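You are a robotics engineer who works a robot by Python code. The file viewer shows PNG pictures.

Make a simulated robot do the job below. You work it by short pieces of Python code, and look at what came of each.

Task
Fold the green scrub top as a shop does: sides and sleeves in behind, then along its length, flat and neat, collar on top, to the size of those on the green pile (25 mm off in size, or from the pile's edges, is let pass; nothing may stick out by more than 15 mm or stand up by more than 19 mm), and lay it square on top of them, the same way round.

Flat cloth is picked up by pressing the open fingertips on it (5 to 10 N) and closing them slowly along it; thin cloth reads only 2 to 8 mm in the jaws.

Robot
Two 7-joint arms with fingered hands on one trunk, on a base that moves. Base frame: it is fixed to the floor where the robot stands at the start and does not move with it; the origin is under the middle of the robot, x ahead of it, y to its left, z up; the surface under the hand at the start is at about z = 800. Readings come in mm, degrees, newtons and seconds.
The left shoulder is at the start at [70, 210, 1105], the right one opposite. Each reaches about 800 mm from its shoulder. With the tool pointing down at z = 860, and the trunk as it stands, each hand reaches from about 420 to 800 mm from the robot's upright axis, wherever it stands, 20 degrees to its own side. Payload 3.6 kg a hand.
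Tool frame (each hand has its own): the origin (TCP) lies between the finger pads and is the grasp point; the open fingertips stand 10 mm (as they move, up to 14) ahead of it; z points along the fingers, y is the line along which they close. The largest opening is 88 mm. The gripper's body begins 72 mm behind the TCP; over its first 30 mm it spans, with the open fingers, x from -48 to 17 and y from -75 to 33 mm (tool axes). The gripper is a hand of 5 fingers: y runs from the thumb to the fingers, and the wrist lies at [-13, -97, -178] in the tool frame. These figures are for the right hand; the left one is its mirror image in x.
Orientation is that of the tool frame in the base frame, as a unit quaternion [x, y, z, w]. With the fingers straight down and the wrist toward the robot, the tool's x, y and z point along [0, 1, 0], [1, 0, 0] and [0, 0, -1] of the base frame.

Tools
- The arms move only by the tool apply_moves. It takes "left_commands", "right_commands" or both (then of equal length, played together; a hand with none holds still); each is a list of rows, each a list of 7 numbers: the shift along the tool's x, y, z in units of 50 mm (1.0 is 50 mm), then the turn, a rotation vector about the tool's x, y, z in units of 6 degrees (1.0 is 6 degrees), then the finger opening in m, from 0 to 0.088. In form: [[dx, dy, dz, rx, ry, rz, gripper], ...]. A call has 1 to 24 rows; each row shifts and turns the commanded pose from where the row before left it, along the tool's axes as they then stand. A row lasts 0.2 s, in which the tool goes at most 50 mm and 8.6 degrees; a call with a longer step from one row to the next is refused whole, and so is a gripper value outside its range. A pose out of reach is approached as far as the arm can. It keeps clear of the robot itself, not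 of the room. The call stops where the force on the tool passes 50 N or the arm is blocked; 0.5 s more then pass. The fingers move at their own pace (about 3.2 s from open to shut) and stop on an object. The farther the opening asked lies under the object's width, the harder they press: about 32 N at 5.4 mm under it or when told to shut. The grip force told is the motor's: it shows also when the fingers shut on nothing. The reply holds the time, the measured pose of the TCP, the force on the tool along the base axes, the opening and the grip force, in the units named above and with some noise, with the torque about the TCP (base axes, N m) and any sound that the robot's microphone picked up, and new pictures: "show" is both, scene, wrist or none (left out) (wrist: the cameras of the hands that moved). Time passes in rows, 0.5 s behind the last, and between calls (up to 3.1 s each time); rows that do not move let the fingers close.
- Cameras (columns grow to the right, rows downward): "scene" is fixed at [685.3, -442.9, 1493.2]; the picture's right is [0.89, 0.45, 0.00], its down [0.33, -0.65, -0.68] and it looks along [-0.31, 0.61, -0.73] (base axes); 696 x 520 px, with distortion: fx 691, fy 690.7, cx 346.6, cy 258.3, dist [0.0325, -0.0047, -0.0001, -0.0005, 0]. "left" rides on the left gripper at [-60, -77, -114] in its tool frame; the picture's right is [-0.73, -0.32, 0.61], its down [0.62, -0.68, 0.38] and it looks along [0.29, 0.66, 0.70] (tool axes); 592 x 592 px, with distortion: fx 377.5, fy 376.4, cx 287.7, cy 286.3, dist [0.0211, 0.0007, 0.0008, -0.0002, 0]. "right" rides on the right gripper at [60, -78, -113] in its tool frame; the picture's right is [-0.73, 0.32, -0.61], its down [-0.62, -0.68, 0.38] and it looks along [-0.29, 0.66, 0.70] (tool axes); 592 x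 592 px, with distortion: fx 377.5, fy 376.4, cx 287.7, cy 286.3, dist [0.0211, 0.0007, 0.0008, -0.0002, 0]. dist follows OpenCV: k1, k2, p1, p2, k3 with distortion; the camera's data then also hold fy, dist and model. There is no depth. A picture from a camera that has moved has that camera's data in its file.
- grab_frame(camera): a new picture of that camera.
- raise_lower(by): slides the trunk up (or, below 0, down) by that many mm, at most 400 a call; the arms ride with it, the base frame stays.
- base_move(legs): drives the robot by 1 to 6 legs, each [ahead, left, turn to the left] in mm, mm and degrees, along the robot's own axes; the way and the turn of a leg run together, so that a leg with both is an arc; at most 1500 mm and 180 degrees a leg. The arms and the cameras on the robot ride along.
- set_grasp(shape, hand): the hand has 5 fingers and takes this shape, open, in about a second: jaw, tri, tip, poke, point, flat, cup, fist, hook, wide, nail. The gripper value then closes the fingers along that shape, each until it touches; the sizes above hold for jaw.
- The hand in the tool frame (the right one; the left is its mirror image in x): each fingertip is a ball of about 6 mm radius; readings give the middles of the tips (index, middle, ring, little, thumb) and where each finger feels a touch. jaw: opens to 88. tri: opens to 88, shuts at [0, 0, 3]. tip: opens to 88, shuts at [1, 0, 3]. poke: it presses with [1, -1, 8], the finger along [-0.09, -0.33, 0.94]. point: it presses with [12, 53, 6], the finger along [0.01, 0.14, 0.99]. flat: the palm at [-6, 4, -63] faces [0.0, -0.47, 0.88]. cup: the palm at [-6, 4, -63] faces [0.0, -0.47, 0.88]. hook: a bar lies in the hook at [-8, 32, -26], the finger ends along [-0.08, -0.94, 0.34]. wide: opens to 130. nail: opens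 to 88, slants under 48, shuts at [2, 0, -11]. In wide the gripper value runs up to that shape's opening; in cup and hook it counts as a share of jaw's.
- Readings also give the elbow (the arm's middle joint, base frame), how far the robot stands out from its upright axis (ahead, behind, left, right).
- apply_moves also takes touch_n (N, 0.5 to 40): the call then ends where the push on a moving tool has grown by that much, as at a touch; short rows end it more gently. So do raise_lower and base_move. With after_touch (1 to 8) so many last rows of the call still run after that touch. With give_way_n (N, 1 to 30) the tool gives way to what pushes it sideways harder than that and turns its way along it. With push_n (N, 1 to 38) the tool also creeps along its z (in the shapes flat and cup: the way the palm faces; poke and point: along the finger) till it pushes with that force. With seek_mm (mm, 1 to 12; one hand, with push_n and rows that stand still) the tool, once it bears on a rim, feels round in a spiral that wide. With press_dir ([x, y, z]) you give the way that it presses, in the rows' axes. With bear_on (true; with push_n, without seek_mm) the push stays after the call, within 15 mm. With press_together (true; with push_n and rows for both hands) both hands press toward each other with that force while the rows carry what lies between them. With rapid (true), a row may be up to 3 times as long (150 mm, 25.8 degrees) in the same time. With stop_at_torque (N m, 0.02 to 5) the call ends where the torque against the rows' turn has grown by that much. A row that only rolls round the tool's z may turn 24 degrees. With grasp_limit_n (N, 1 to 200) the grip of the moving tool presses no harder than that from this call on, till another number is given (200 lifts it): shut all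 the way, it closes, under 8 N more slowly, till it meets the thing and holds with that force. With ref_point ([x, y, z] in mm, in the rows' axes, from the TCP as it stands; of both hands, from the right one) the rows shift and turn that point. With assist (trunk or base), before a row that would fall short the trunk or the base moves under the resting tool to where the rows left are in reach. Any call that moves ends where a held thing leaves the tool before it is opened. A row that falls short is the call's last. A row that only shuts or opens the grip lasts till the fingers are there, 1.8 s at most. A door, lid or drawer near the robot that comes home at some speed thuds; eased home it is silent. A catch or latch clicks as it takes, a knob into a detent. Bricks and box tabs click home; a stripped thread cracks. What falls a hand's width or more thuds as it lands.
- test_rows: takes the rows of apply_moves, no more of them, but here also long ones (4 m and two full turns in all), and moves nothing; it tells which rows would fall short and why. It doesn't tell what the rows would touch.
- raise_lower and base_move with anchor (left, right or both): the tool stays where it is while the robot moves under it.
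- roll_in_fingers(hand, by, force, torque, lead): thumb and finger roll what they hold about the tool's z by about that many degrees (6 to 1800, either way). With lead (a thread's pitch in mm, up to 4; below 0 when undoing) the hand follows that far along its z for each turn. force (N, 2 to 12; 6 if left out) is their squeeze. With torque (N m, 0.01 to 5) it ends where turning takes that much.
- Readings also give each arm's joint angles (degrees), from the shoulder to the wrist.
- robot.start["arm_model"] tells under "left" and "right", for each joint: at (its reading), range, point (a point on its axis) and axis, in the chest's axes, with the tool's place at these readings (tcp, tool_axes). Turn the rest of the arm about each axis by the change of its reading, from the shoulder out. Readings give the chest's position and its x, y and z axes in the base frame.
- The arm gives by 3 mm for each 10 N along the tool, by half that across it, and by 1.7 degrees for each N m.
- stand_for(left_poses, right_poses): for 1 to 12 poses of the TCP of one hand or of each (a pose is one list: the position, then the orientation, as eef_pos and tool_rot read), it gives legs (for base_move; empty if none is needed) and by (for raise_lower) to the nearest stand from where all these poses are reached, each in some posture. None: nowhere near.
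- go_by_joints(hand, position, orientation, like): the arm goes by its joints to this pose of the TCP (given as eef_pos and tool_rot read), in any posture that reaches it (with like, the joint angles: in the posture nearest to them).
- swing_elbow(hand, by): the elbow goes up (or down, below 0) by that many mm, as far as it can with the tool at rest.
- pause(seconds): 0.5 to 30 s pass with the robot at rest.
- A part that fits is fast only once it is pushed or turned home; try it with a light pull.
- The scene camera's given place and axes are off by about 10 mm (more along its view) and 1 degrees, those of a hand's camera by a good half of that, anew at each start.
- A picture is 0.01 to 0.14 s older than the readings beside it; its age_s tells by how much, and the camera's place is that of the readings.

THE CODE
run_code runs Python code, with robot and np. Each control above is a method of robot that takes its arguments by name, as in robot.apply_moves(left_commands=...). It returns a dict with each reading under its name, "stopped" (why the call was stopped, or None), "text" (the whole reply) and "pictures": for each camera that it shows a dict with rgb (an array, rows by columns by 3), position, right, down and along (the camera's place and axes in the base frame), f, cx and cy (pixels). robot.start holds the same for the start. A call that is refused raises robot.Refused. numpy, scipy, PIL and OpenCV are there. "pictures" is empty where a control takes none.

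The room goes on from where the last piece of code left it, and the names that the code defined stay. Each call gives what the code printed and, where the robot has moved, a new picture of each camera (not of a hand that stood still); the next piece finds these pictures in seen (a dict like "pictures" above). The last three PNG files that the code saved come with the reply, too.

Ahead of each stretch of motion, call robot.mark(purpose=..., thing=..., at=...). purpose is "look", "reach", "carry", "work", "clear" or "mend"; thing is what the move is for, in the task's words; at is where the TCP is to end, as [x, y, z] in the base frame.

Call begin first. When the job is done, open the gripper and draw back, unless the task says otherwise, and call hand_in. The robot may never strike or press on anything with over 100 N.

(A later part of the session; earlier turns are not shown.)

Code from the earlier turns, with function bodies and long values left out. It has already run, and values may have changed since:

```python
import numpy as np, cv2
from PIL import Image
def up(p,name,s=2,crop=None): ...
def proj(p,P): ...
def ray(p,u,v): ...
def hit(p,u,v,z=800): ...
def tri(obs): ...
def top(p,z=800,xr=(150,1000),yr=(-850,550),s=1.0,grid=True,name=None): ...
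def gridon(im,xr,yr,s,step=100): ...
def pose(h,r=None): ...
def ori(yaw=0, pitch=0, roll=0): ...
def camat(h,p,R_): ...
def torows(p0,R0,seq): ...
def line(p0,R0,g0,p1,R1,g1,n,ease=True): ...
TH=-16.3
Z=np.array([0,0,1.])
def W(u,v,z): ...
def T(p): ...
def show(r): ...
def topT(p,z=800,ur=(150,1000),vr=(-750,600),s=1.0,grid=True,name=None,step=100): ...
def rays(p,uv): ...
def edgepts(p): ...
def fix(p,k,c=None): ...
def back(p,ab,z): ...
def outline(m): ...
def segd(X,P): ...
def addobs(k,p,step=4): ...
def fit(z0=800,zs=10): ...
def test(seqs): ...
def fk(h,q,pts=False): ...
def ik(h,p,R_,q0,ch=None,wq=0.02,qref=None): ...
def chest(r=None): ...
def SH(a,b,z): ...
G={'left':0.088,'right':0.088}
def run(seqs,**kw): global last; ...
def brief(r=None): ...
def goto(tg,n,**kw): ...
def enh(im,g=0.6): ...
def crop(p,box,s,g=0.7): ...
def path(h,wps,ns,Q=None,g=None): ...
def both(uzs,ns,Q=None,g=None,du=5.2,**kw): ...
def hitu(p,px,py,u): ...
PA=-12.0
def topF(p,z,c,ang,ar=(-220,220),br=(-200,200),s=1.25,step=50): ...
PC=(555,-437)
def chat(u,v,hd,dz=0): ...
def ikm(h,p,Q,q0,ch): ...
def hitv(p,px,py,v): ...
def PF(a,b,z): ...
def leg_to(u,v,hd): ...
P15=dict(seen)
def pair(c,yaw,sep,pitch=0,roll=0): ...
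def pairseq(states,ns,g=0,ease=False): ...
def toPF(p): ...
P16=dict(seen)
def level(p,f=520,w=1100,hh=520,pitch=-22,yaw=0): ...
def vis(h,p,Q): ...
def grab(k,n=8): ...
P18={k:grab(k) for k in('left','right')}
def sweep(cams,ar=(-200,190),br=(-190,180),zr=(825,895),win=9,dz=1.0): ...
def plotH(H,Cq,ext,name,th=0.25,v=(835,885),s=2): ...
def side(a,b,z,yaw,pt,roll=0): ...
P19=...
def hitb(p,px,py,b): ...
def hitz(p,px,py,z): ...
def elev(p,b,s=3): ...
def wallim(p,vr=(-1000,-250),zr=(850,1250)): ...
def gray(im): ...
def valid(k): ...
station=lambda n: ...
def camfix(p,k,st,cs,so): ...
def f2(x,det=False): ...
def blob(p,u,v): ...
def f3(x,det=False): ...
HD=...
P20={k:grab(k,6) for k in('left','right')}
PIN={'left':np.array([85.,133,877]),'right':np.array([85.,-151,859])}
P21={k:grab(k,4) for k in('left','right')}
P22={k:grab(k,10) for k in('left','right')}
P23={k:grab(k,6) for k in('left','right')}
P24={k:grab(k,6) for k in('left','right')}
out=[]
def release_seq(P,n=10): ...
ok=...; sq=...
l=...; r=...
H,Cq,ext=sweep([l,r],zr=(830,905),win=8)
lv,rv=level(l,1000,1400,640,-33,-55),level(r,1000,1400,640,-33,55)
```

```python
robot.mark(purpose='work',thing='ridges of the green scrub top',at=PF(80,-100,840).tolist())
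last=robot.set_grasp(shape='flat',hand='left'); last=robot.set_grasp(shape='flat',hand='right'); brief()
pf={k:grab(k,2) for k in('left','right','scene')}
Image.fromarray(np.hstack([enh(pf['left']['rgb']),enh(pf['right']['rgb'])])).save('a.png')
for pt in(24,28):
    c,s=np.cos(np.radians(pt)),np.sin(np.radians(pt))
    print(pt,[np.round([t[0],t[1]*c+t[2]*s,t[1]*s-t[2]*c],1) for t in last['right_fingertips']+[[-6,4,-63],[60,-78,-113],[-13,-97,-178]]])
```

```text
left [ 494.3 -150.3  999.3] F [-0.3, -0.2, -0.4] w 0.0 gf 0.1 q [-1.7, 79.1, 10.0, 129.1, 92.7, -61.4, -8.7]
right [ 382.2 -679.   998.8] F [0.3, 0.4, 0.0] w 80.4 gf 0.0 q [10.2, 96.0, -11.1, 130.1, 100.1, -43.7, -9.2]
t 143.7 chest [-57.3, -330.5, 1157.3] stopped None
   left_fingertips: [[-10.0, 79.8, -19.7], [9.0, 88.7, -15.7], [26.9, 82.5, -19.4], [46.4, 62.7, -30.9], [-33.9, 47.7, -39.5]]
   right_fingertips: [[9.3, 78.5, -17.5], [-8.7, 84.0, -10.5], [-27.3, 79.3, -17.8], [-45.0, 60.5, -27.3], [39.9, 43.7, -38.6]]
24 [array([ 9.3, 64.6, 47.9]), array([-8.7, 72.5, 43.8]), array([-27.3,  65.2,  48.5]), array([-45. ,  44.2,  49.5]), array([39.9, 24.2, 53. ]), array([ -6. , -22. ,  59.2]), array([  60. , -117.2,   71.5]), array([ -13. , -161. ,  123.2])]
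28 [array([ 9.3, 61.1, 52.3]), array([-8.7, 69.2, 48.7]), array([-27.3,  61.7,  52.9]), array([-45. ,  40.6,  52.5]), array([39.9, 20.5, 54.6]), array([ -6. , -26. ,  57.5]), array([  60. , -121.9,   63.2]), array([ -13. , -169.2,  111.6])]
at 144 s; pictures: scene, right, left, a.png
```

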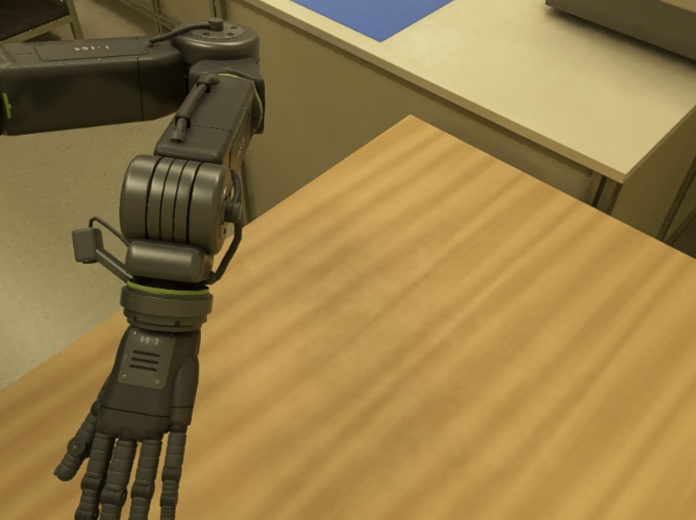

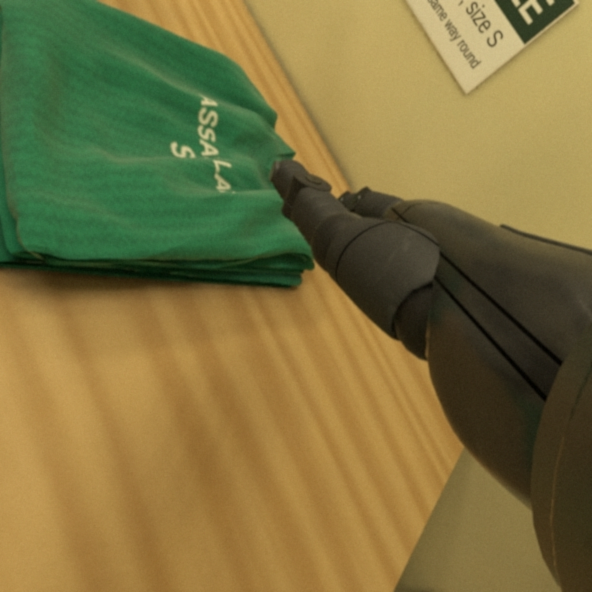

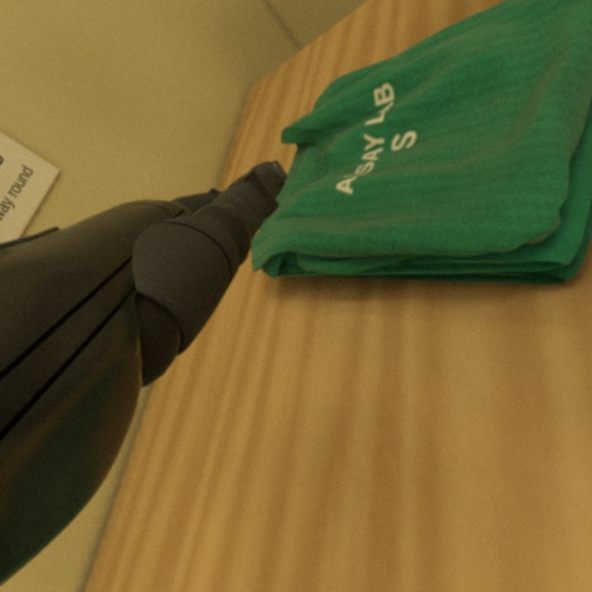

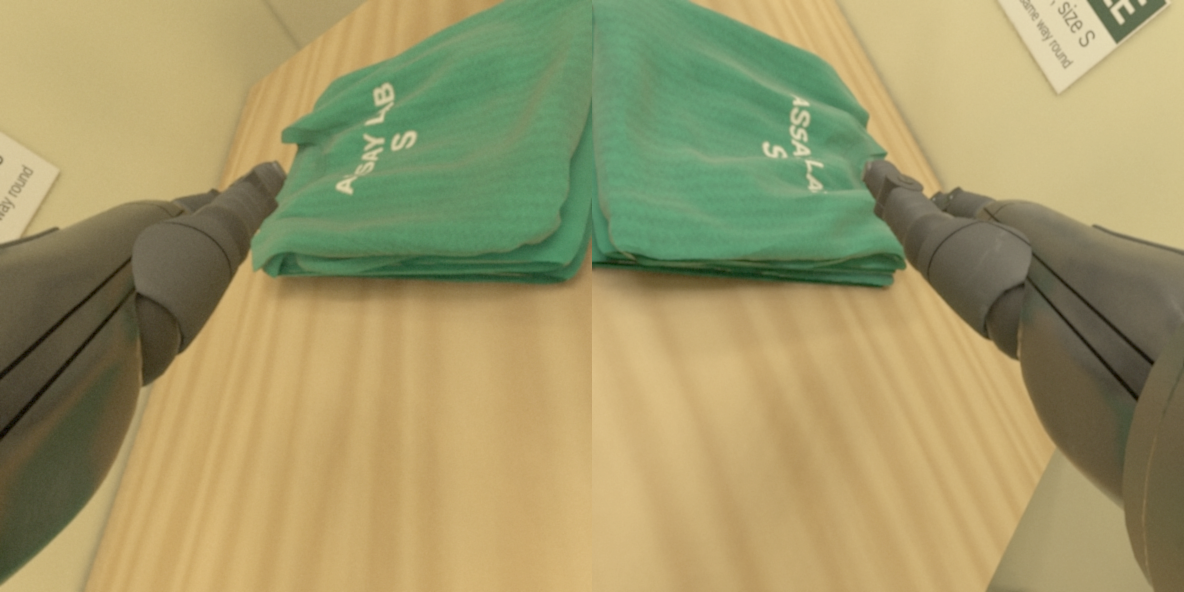

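```python
G.update(left=0.088,right=0.088)
def flatpose(h,a,b,zc,yaw,pt=29):
    sg=1 if h=='left' else -1; Q=ori(TH+PA-sg*yaw,pt)
    return PF(a,b,zc)-Q.apply([5*sg,37,-36.5]),Q
def seqof(h,poses,ns,g=0.088):
    p,R_=pose(h); out=[]
    for (p1,Q1),n in zip(poses,ns): out+=line(p,R_,g,p1,Q1,g,n,ease=(n>5)); p,R_=p1,Q1
    return out
def tryrun(sq,**kw):
    for i in range(0,len(sq[list(sq)[0]]),24):
        pass
    r_=robot.test_rows(**{h+'_commands':torows(*pose(h),sq[h][:24]) for h in sq})
    if not r_['text'].startswith('every row'): print(r_['text'][:700]); return False
    run(sq,**kw); return True
def press(n=7,F=8,hands=('left','right'),**kw):
    global last
    last=robot.apply_moves(**{h+'_commands':[[0,0,0,0,0,0,G[h]]]*n for h in hands},push_n=F,**kw)
def cz(h):
    p,Q=pose(h); return toPF(p+Q.apply([5 if h=='left' else -5,37,-36.5]))
sq={'left':seqof('left',[flatpose('left',85,90,915,65),flatpose('left',85,90,893,65),flatpose('left',85,102,860,65)],[11,2,5]),
    'right':seqof('right',[flatpose('right',92,-90,915,65),flatpose('right',92,-90,888,65),flatpose('right',92,-108,857,65)],[11,2,5])}
robot.mark(purpose='work',thing='ridges of the green scrub top',at=sq['right'][-1][0].tolist())
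if tryrun(sq):
    brief(); print(cz('left'),cz('right'))
    press(7,8); brief(); print(cz('left'),cz('right'))
```

```text
left [ 651.4 -340.4  810.4] F [-1.6, -0.4, -0.8] w 0.0 gf 0.1 q [34.8, 25.1, -28.1, 66.9, 94.7, -56.4, -71.0]
right [ 609.1 -571.2  807.4] F [0.5, 0.2, 1.9] w 0.0 gf 0.1 q [35.6, 24.0, -28.2, 64.5, 95.2, -55.9, -72.2]
t 147.9 chest [-55.9, -331.2, 1157.7] stopped None
   left_fingertips: [[-10.0, 79.8, -19.7], [9.0, 88.7, -15.7], [26.9, 82.5, -19.4], [46.4, 62.7, -30.9], [-33.9, 47.7, -39.5]]
   right_fingertips: [[9.9, 80.2, -20.4], [-9.1, 87.8, -14.0], [-27.9, 82.5, -19.7], [-46.3, 65.0, -30.7], [34.1, 47.8, -38.9]]
   left joints allow a turn about the tool's z of: [40.0, -110.0]
   right joints allow a turn about the tool's z of: [110.0, -40.0]
[ 85.2 103.3 860.2] [  91.8 -109.1  857.3]
left [ 651.4 -341.   798.4] F [-1.5, 0.3, 5.6] w 0.0 gf 0.1 q [34.7, 23.9, -27.8, 64.1, 95.2, -56.4, -73.7]
right [ 608.7 -570.9  801.2] F [0.5, -1.2, 4.2] w 0.0 gf 0.0 q [35.6, 23.3, -28.1, 63.0, 95.5, -56.0, -73.5]
t 150.2 chest [-57.0, -330.7, 1157.7] stopped None
   left_mean force: [-1.46, -0.16, 2.95]
   left_fingertips: [[-9.7, 81.3, -21.7], [9.0, 88.7, -15.7], [27.1, 81.7, -20.5], [45.8, 64.1, -30.8], [-33.9, 48.2, -38.7]]
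   right_mean force: [0.42, -0.24, 3.3]
   right_fingertips: [[9.9, 80.2, -20.4], [-8.5, 89.9, -15.6], [-27.9, 82.5, -19.7], [-46.3, 65.0, -30.7], [34.5, 48.2, -39.9]]
   left joints allow a turn about the tool's z of: [40.0, -120.0]
   right joints allow a turn about the tool's z of: [120.0, -40.0]
[ 85.3 102.7 848.2] [  91.5 -109.   851. ]
at 150 s; pictures: scene, right, left
```

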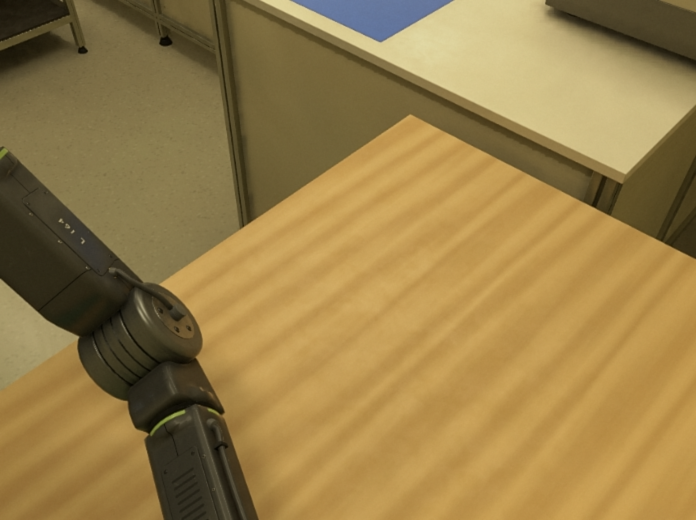

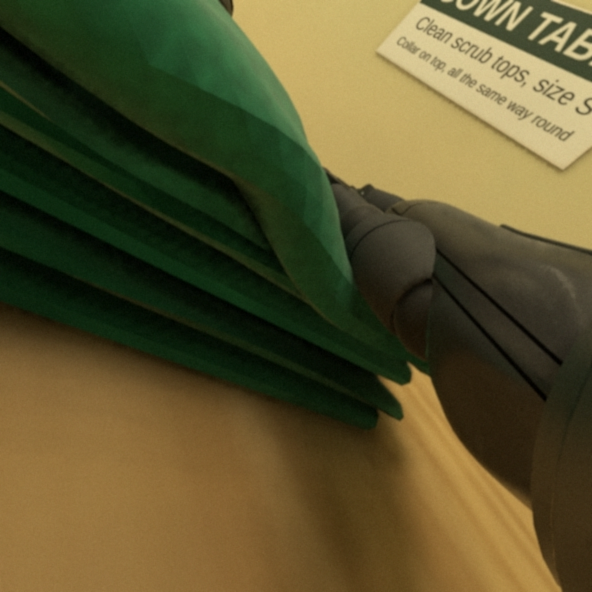

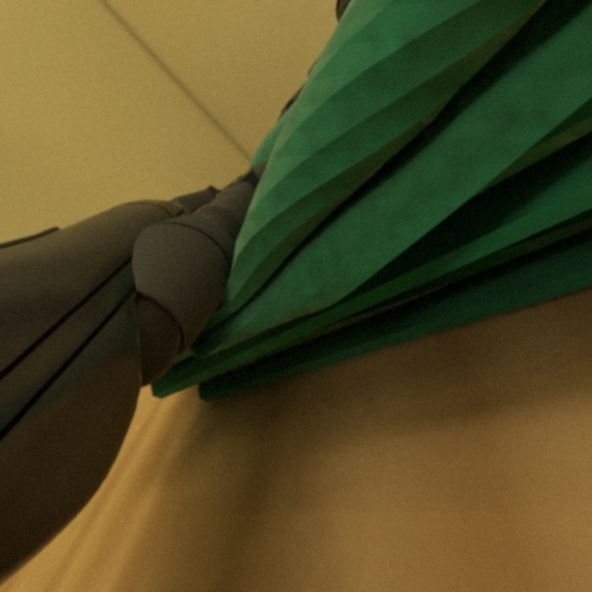

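```python
def pat(a,bl,br,yaw=65,out=5,F=8,zt=860,n=7):
    sq={}
    for h,b in(('left',bl),('right',br)):
        c=cz(h); sg=1 if h=='left' else -1; Q=pose(h)[1]; p=pose(h)[0]
        sq[h]=seqof(h,[(p+Z*32,Q),flatpose(h,c[0]*.6+a*.4,b-sg*out,898,yaw),flatpose(h,a,b-sg*out,890,yaw),flatpose(h,a,b,zt,yaw)],[3,2,3,4])
    robot.mark(purpose='work',thing='edges of the green scrub top',at=sq['right'][-1][0].tolist())
    if not tryrun(sq): return False
    press(n,F); print(cz('left'),cz('right'),last['left_contact_force'],last['right_contact_force']); return True
if pat(-10,104,-112) and pat(-110,104,-112):
    P=side(-120,270,1000,45,5)
    sq={h:seqof(h,[(pose(h)[0]+Z*45,pose(h)[1]),P[h]],[4,10]) for h in P}
    robot.mark(purpose='clear',thing='green scrub top',at=sq['right'][-1][0].tolist())
    if tryrun(sq):
        brief()
        P26={k:grab(k,8) for k in('left','right')}
        l,r=[fix(P26[k],k) for k in('left','right')]
        Image.fromarray(np.hstack([topF(dict(p,rgb=enh(p['rgb'],.7)),858,PC,PA,(-230,230),(-200,200),1.8) for p in(l,r)])).save('a.png')
        lv,rv=level(l,1000,1400,640,-33,-55),level(r,1000,1400,640,-33,55)
        Image.fromarray(np.vstack([lv['rgb'],rv['rgb']])).save('b.png')
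```

```text
[ -9.8 104.2 847.3] [ -10.2 -111.7  852.5] [-0.4, -1.9, 7.5] [0.8, -0.1, 3.8]
[-110.9  104.2  848.5] [-110.9 -112.1  849.8] [-2.9, -0.3, 6.0] [0.0, 0.2, 4.6]
left [ 493.9 -151.9  996.9] F [-0.4, -0.5, -1.1] w 80.4 gf 0.0 q [-0.9, 79.1, 8.6, 129.5, 91.7, -61.1, -7.8]
right [ 382.8 -678.   999.2] F [-0.4, 0.2, -0.5] w 0.0 gf 0.0 q [2.5, 79.7, 5.4, 130.1, 91.4, -61.2, -6.1]
t 166.2 chest [-57.3, -330.5, 1157.7] stopped None
   left_fingertips: [[-9.1, 80.7, -21.3], [8.1, 88.7, -16.9], [27.5, 81.7, -19.6], [46.3, 63.1, -30.6], [-34.0, 47.2, -39.4]]
   right_fingertips: [[9.9, 80.2, -20.4], [-8.8, 86.0, -13.8], [-26.6, 81.6, -19.7], [-46.1, 65.4, -32.3], [33.8, 47.7, -39.6]]
   left joints allow a turn about the tool's z of: [50.0, -30.0]
   right joints allow a turn about the tool's z of: [50.0, -50.0]
at 166 s; pictures: scene, right, left, a.png, b.png
```

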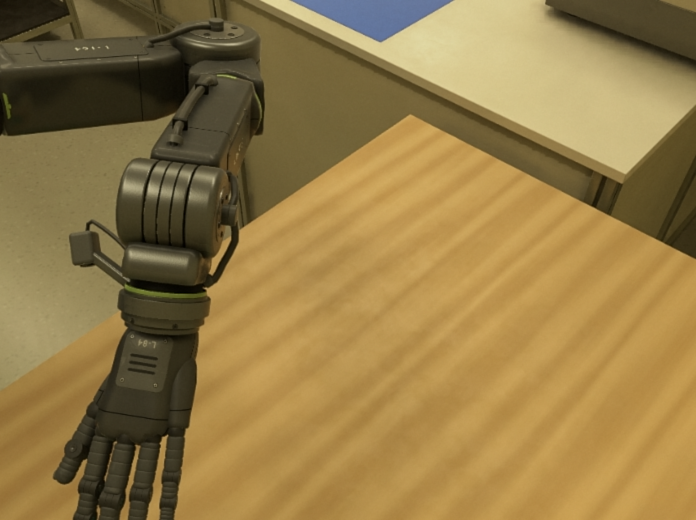

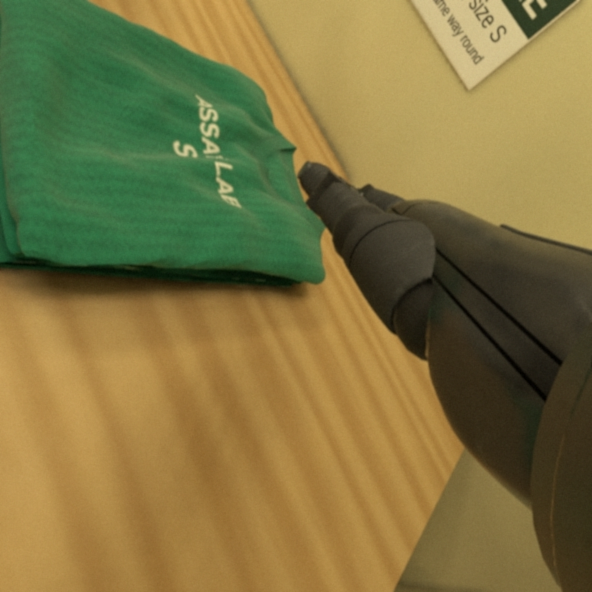

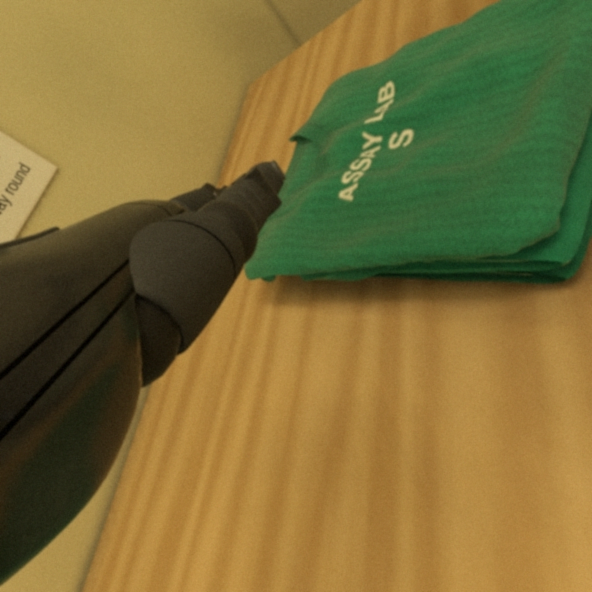

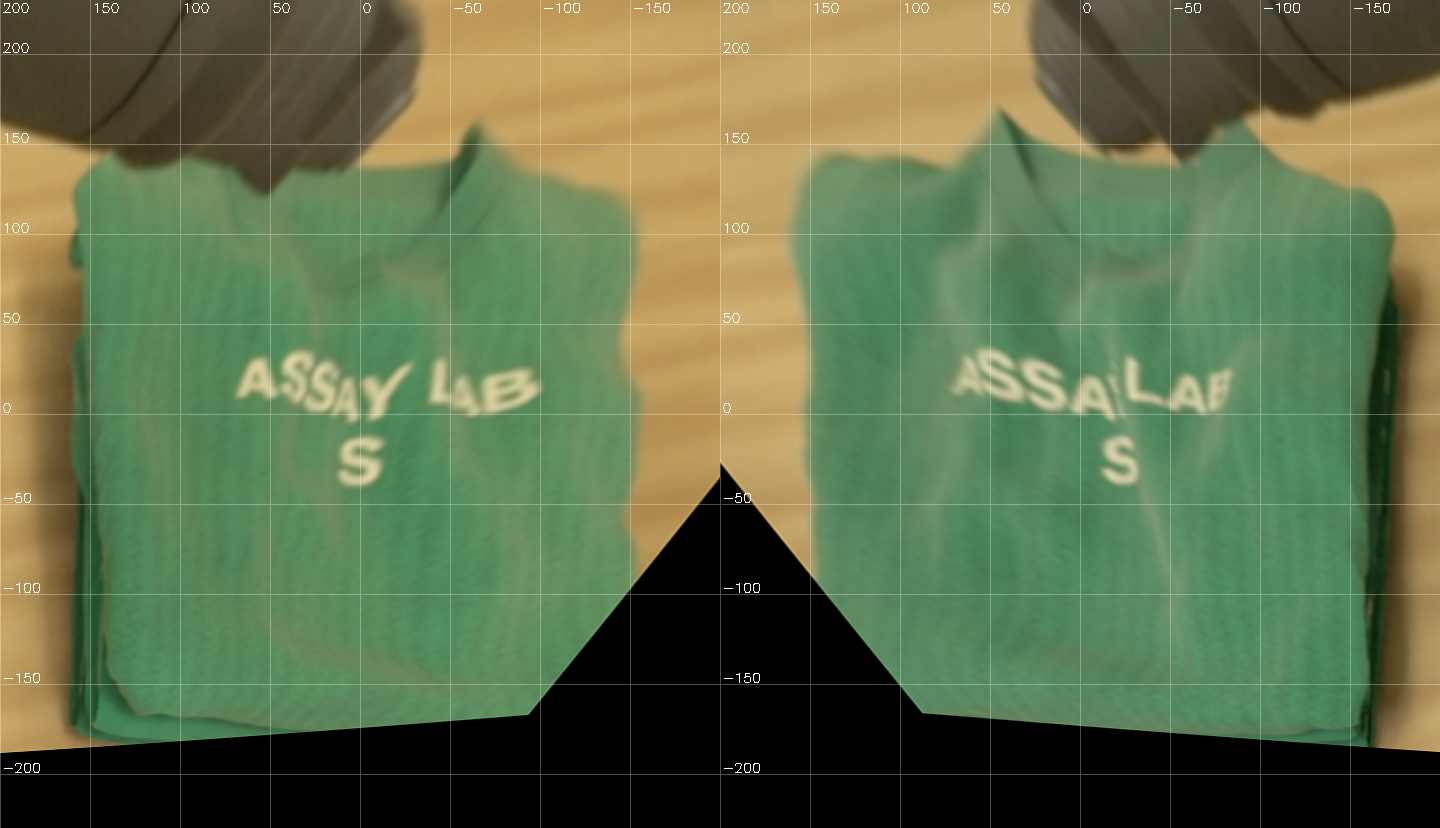

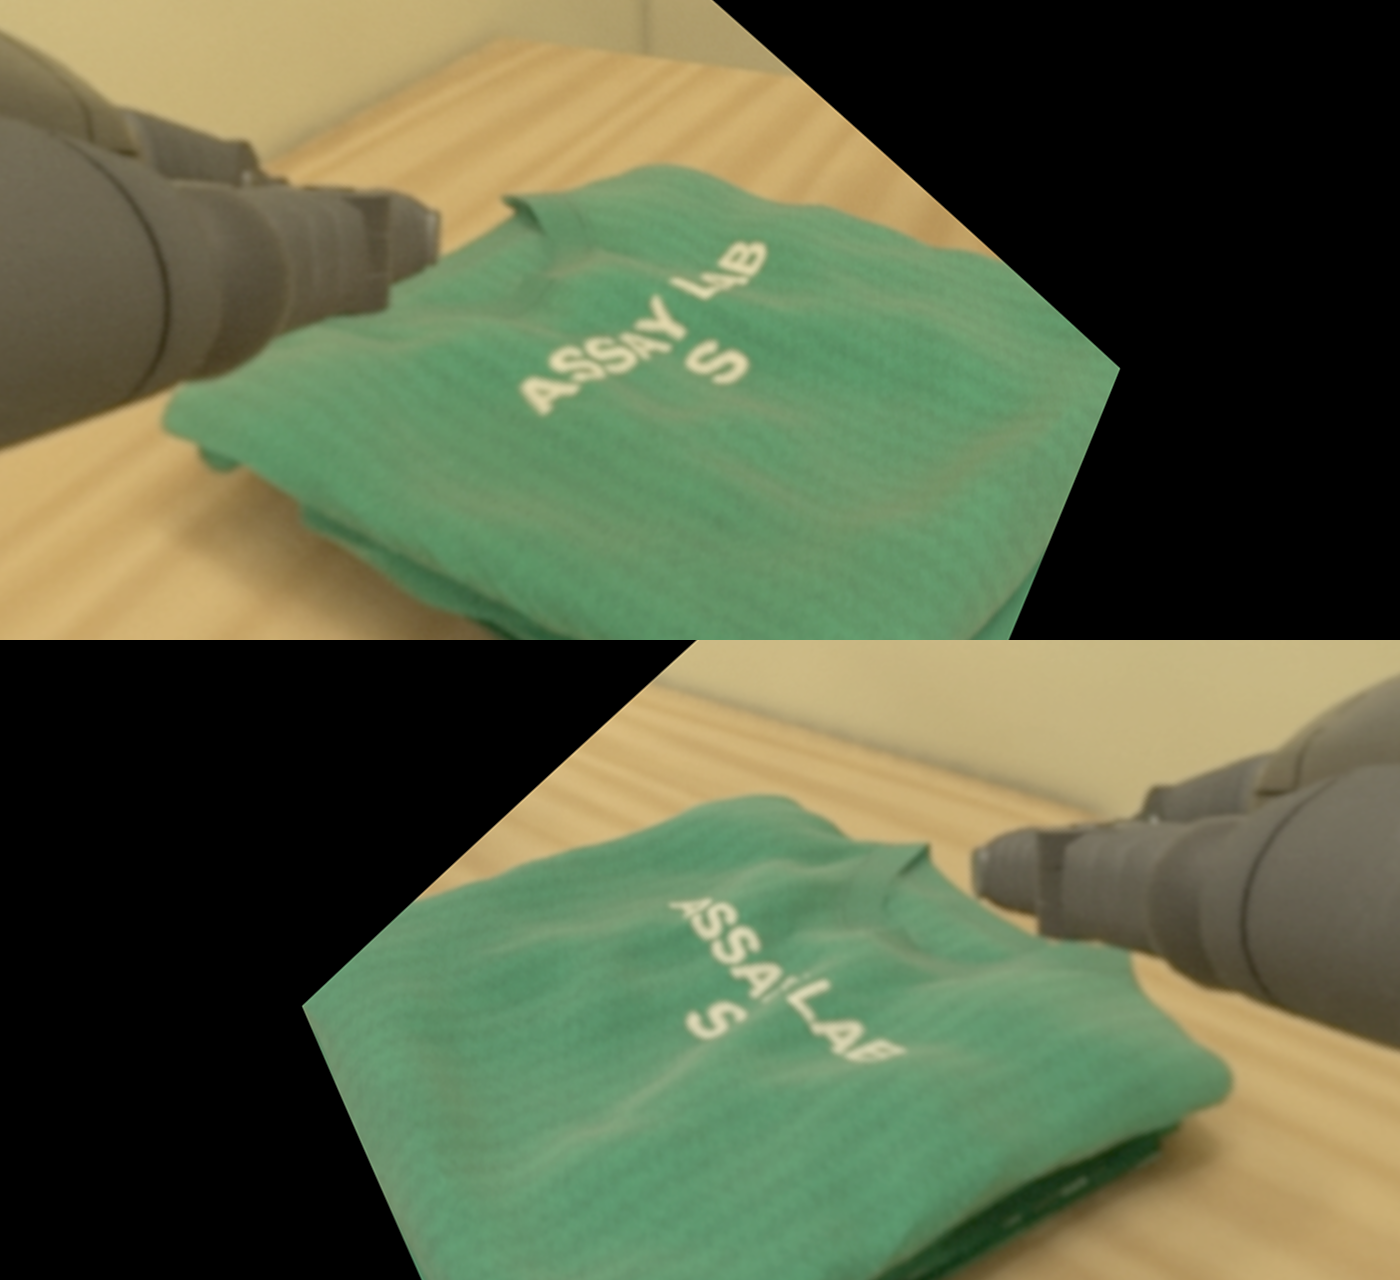

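```python
for ob in([(l,246,272),(r,262,86)],[(l,335,78),(r,324,277)]):
    X,e=tri(ob); print(toPF(X),np.round(e,1))
def bch(da,db,hd,zc):
    t=T(PF(-532+da,-5+db,0)); return chat(t[0],t[1],PA+hd,zc-1105),t
for da,db,hd in[(0,100,0),(50,100,0),(50,160,0),(50,100,12),(70,60,12),(70,130,12),(50,200,0),(80,200,0)]:
    ch,t=bch(da,db,hd,1157); out=[]
    q=np.array([28,24,-11,68,111,-62,-85.])
    for p,Q in((PF(105,170,870),ori(TH+PA-58,50)),(PF(120,138,868),ori(TH+PA-58,50)),(PF(50,170,1020),ori(TH+PA-40,35)),(PF(-50,220,1100),ori(TH+PA-25,20))):
        q,e,m=ikm('left',p,Q,q,ch); out+=[e,m]
    ql=q; q=np.array([80,27,-92,57,106,-46,-35.])
    for p,Q in((PF(110,125,842),ori(TH+PA+65,0)),(PF(110,125,900),ori(TH+PA+65,0))):
        q,e,m=ikm('right',p,Q,q,ch); out+=[e,m]
    print(da,db,hd,t[:2],np.round(out,1),ql,q)
```

```text
[141.4 147.9 857.2] [3.3 3.3]
[ 121.1 -164.8  854.8] [1.9 1.9]
0 100 0 [  54.4 -233.5] [ 0.  30.5  0.  32.2  0.  21.8  0.  11.1  0.  28.1  0.  31. ] [ 85.5  59.9 -68.  132.9  57.4 -66.8  52.6] [ 82.5   8.4 -92.2  48.  106.2 -50.  -33.3]
50 100 0 [ 103.3 -243.9] [ 0.  34.1  0.  36.1  0.  21.   0.   0.9  0.  38.6  0.  36.5] [ 90.   64.5 -70.4 143.1  58.5 -69.   59.6] [ 84.8  17.6 -96.9  70.3  98.4 -44.5 -16.8]
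50 160 0 [ 115.8 -185.2] [ 0.  36.3  0.  31.9  0.  18.9  0.   2.9  0.  40.1  0.  35.5] [109.2  51.3 -91.1 141.1  54.  -68.5  76. ] [ 84.2  26.6 -95.8  75.4 100.4 -45.5 -22. ]
50 100 12 [ 103.3 -243.9] [ 0.  29.3  0.  24.9  0.  21.3  0.  10.2  0.  43.6  0.  37.9] [ 92.7  47.6 -75.9 133.8  57.  -64.7  57.2] [ 84.7  37.7 -96.6  86.   90.3 -43.1  -6.1]
70 60 12 [ 114.5 -287.1] [ 0.  27.3  0.  29.6  0.  21.9  0.   6.1  0.  42.1  0.  36.5] [ 85.5  56.5 -67.  137.9  61.4 -64.5  50. ] [ 83.3  33.4 -94.7  87.9  82.9 -44.5   3. ]
70 130 12 [ 129.1 -218.7] [ 0.  28.8  0.  24.8  0.  20.2  0.   6.9  0.  43.4  0.  37.3] [101.5  43.4 -83.8 137.1  54.9 -65.3  68. ] [ 83.4  44.6 -95.2  93.9  87.4 -43.7  -4.3]
50 200 0 [ 124.1 -146. ] [ 0.  32.   0.  27.4  0.  17.3  0.   5.8  0.  38.9  0.  34.3] [117.   41.3 -98.9 138.2  52.9 -67.5  85.6] [ 83.6  32.1 -94.7  77.3 102.4 -46.7 -26.7]
80 200 0 [ 153.4 -152.3] [ 0.  33.   0.  28.7  0.  15.6  0.3  0.5  0.  41.5  0.  36.3] [ 124.3   40.2 -103.1  143.5   54.2  -67.5   92.8] [ 84.4  36.3 -96.2  87.   97.8 -44.7 -19.5]
at 166 s; pictures: none, as the robot has not moved
```

```python
P27={k:fix(grab(k),k) for k in('left','right','scene')}
Image.fromarray(np.hstack([enh(P27['left']['rgb'],.7),enh(P27['right']['rgb'],.7)])).save('a.png')
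Image.fromarray(P27['scene']['rgb']).save('b.png')
Image.fromarray(np.hstack([topF(P27[k],855,PC,PA,(-240,240),(-240,240),1.4) for k in('left','right')])).save('c.png')
brief()
```

```text
left [ 493.9 -151.9  996.9] F [-0.4, -0.5, -1.1] w 80.4 gf 0.0 q [-0.9, 79.1, 8.6, 129.5, 91.7, -61.1, -7.8]
right [ 382.8 -678.   999.2] F [-0.4, 0.2, -0.5] w 0.0 gf 0.0 q [2.5, 79.7, 5.4, 130.1, 91.4, -61.2, -6.1]
t 166.2 chest [-57.3, -330.5, 1157.7] stopped None
   left_fingertips: [[-9.1, 80.7, -21.3], [8.1, 88.7, -16.9], [27.5, 81.7, -19.6], [46.3, 63.1, -30.6], [-34.0, 47.2, -39.4]]
   right_fingertips: [[9.9, 80.2, -20.4], [-8.8, 86.0, -13.8], [-26.6, 81.6, -19.7], [-46.1, 65.4, -32.3], [33.8, 47.7, -39.6]]
   left joints allow a turn about the tool's z of: [50.0, -30.0]
   right joints allow a turn about the tool's z of: [50.0, -50.0]
at 166 s; pictures: a.png, b.png, c.png
```

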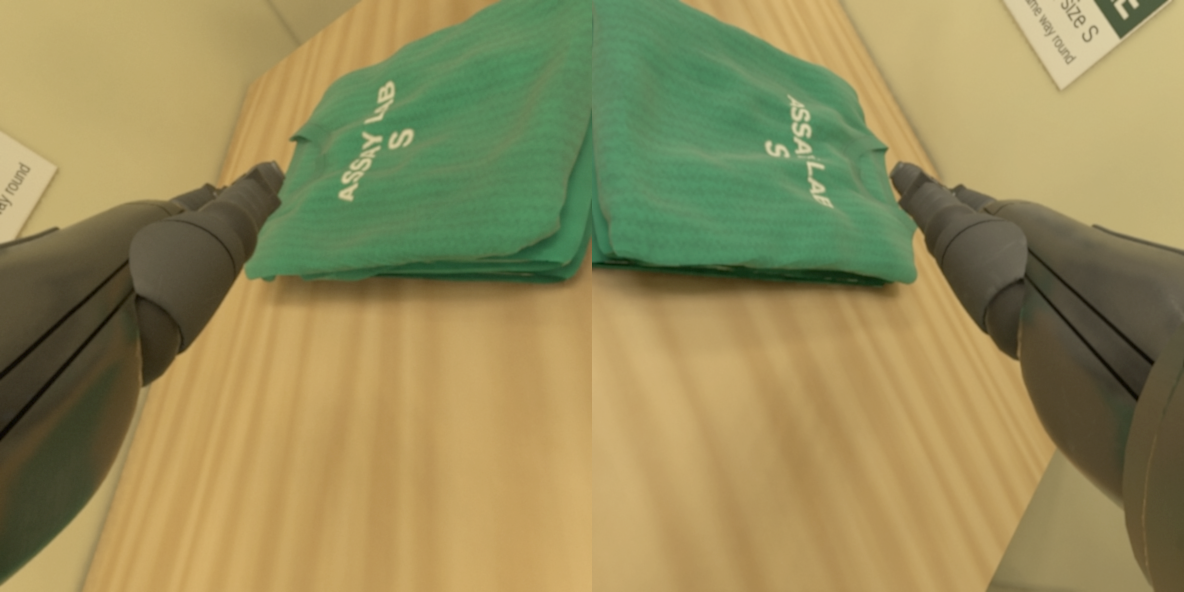

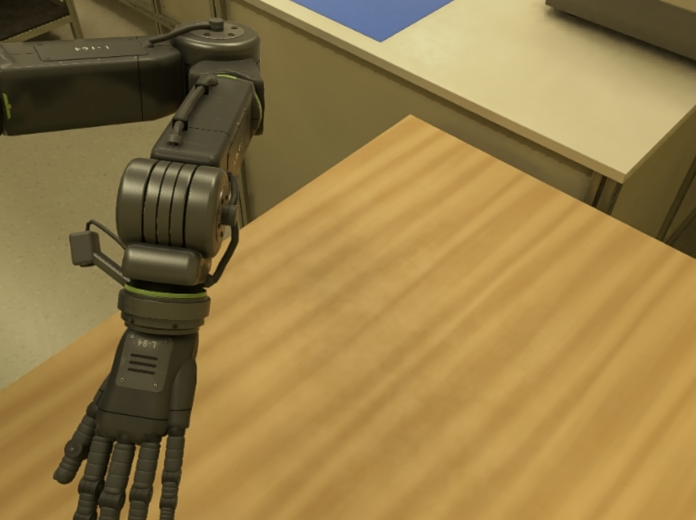

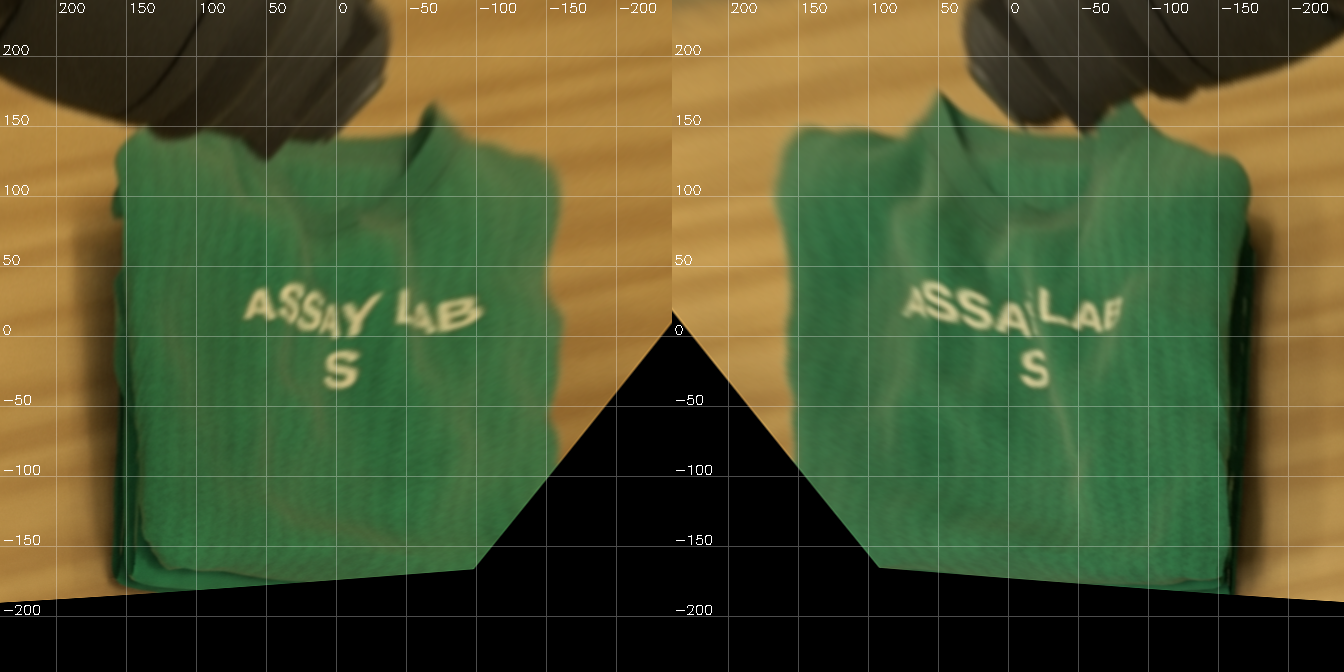

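```python
Image.fromarray(crop(P27['left'],(230,200,592,320),4,0.6)).save('a.png')
Image.fromarray(elev(P27['left'],150,4)).save('b.png')
print(toPF(P27['left']['position']),toPF(P27['right']['position']))
for k in sorted([k for k in globals() if k[0]=='P' and k[1:].isdigit()],key=lambda s:int(s[1:])):
    v=globals()[k]
    if isinstance(v,dict) and 'left' in v and isinstance(v['left'],dict): print(k,{c:np.round(toPF(v[c]['position'])) for c in v if c!='scene'})
    elif isinstance(v,dict): print(k,list(v)[:4])
print(last['text'])
```

```text
[-218.1  286.7 1103.2] [-226.2 -297.1 1108.6]
P0 {'right': array([-187.,  323., 1196.]), 'left': array([-296.,  648., 1149.])}
P1 {'right': array([-221.,  292., 1196.]), 'left': array([-236.,  635., 1149.])}
P2 {'right': array([  8., 312., 984.]), 'left': array([-98., 781., 985.])}
P3 {'right': array([-21., 306., 926.]), 'left': array([-129.,  774.,  925.])}
P4 {'right': array([-227.,  257., 1189.]), 'left': array([-336.,  734., 1190.])}
P5 {'right': array([ 24., 310., 935.]), 'left': array([-86., 788., 935.])}
P6 {'right': array([-227.,  256.,  979.]), 'left': array([-339.,  722.,  981.])}
P7 {'right': array([-214.,  256.,  926.]), 'left': array([-327.,  722.,  925.])}
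P8 {'right': array([  10.,  301., 1166.]), 'left': array([-105.,  774., 1166.])}
P9 {'right': array([-221.,  251.,  944.]), 'left': array([-335.,  724.,  944.])}
P10 {'right': array([-252.,  245., 1044.]), 'left': array([-365.,  717., 1045.])}
P11 {'right': array([-291.,  267.,  928.]), 'left': array([-389.,  701.,  926.])}
P12 {'right': array([-253.,  247., 1050.]), 'left': array([-365.,  715., 1048.])}
P13 {'right': array([ -95.,  254., 1050.]), 'left': array([-461.,  566., 1047.])}
P14 {'right': array([-24., 468., 978.]), 'left': array([-126.,  445.,  980.])}
P15 {'right': array([ -21.,  472., 1296.]), 'left': array([-128.,  446., 1295.])}
P16 {'right': array([ -15.,  -76., 1331.]), 'left': array([ -16.,   40., 1330.])}
P17 {'right': array([-283.,  -57.,  918.]), 'left': array([-283.,   52.,  918.])}
P18 {'left': array([-277.,   97., 1113.]), 'right': array([-279., -104., 1112.])}
P19 {'left': array([-80., 308., 924.]), 'right': array([ -80., -314.,  926.])}
P20 {'left': array([-45., 251., 885.]), 'right': array([ -45., -267.,  867.])}
P21 {'left': array([-32., 226., 891.]), 'right': array([ -33., -244.,  874.])}
P22 {'left': array([-32., 224., 888.]), 'right': array([ -30., -243.,  871.])}
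P23 {'left': array([-31., 223., 903.]), 'right': array([ -32., -242.,  884.])}
P24 {'left': array([-31., 190., 888.]), 'right': array([ -32., -197.,  877.])}
P25 {'left': array([-223.,  288., 1106.]), 'right': array([-223., -293., 1106.])}
P26 {'left': array([-223.,  286., 1104.]), 'right': array([-222., -292., 1107.])}
P27 {'left': array([-218.,  287., 1103.]), 'right': array([-226., -297., 1109.])}
time: 166.2
left_eef_pos: [431.4, -284.4, 996.9]
left_tool_rot: [0.989, 0.145, 0.005, 0.042]
left_contact_force: [-0.4, -0.5, -1.1]
left_torque: [-0.03, -0.06, 0.02]
left_width: 80.4
left_gripper_force: 0.0
left_shape: flat
left_fingertips: [[-9.1, 80.7, -21.3], [8.1, 88.7, -16.9], [27.5, 81.7, -19.6], [46.3, 63.1, -30.6], [-34.0, 47.2, -39.4]]
left_joint angles: [-0.9, 79.1, 8.6, 129.5, 91.7, -61.1, -7.8]
left_elbow: [269.0, 76.0, 1104.0]
right_eef_pos: [177.1, -758.2, 999.2]
right_tool_rot: [0.596, 0.802, 0.033, 0.022]
right_contact_force: [-0.4, 0.2, -0.5]
right_torque: [-0.01, -0.08, -0.05]
right_width: 0.0
right_gripper_force: 0.0
right_shape: flat
right_fingertips: [[9.9, 80.2, -20.4], [-8.8, 86.0, -13.8], [-26.6, 81.6, -19.7], [-46.1, 65.4, -32.3], [33.8, 47.7, -39.6]]
right_joint angles: [2.5, 79.7, 5.4, 130.1, 91.4, -61.2, -6.1]
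right_elbow: [-211.0, -829.0, 1107.0]
left joints allow a turn about the tool's z of: [50.0, -30.0]
right joints allow a turn about the tool's z of: [50.0, -50.0]
trunk travel left (down, up): [-693.0, 247.0]
robot x, y, heading: [-61.6, -330.4, -28.3]
stands out: [500.0, 270.0, 580.0, 580.0]
chest position: [-57.3, -330.5, 1157.7]
chest axes: [[0.8818, -0.4716, -0.0015], [0.4716, 0.8818, 0.0], [0.0014, -0.0007, 1.0]]
at 166 s; pictures: a.png, b.png
```

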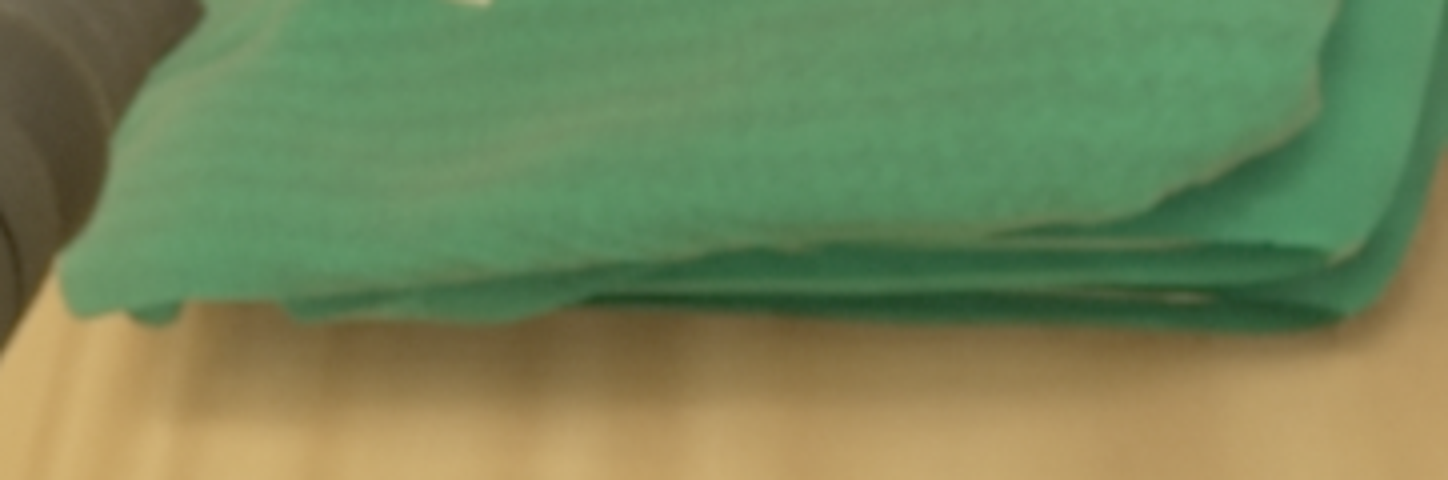

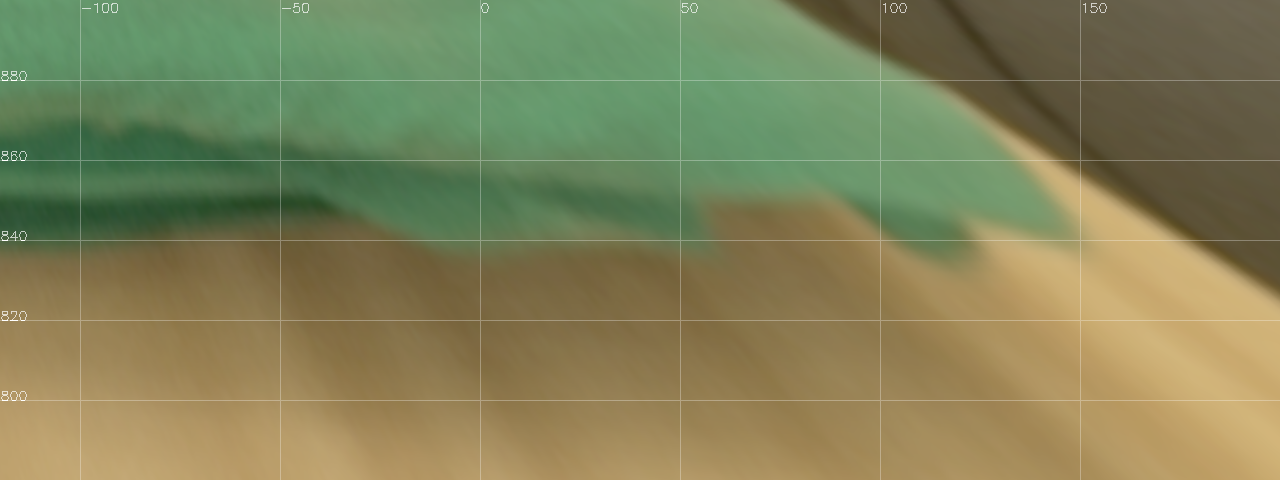

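```python
Image.fromarray(np.vstack([np.hstack([enh(P[k]['rgb'],.6) for P in (P19,P20,P21)]) for k in ('left','right')])).save('a.png')
Image.fromarray(np.vstack([np.hstack([enh(P[k]['rgb'],.6) for P in (P22,P23,P24)]) for k in ('left','right')])).save('b.png')
Image.fromarray(np.vstack([np.hstack([enh(P[k]['rgb'],.6) for P in (P15,P16,P18)]) for k in ('left','scene') if all(k in P for P in (P15,P16,P18))][:1])).save('c.png')
```

```text
at 166 s; pictures: a.png, b.png, c.png
```

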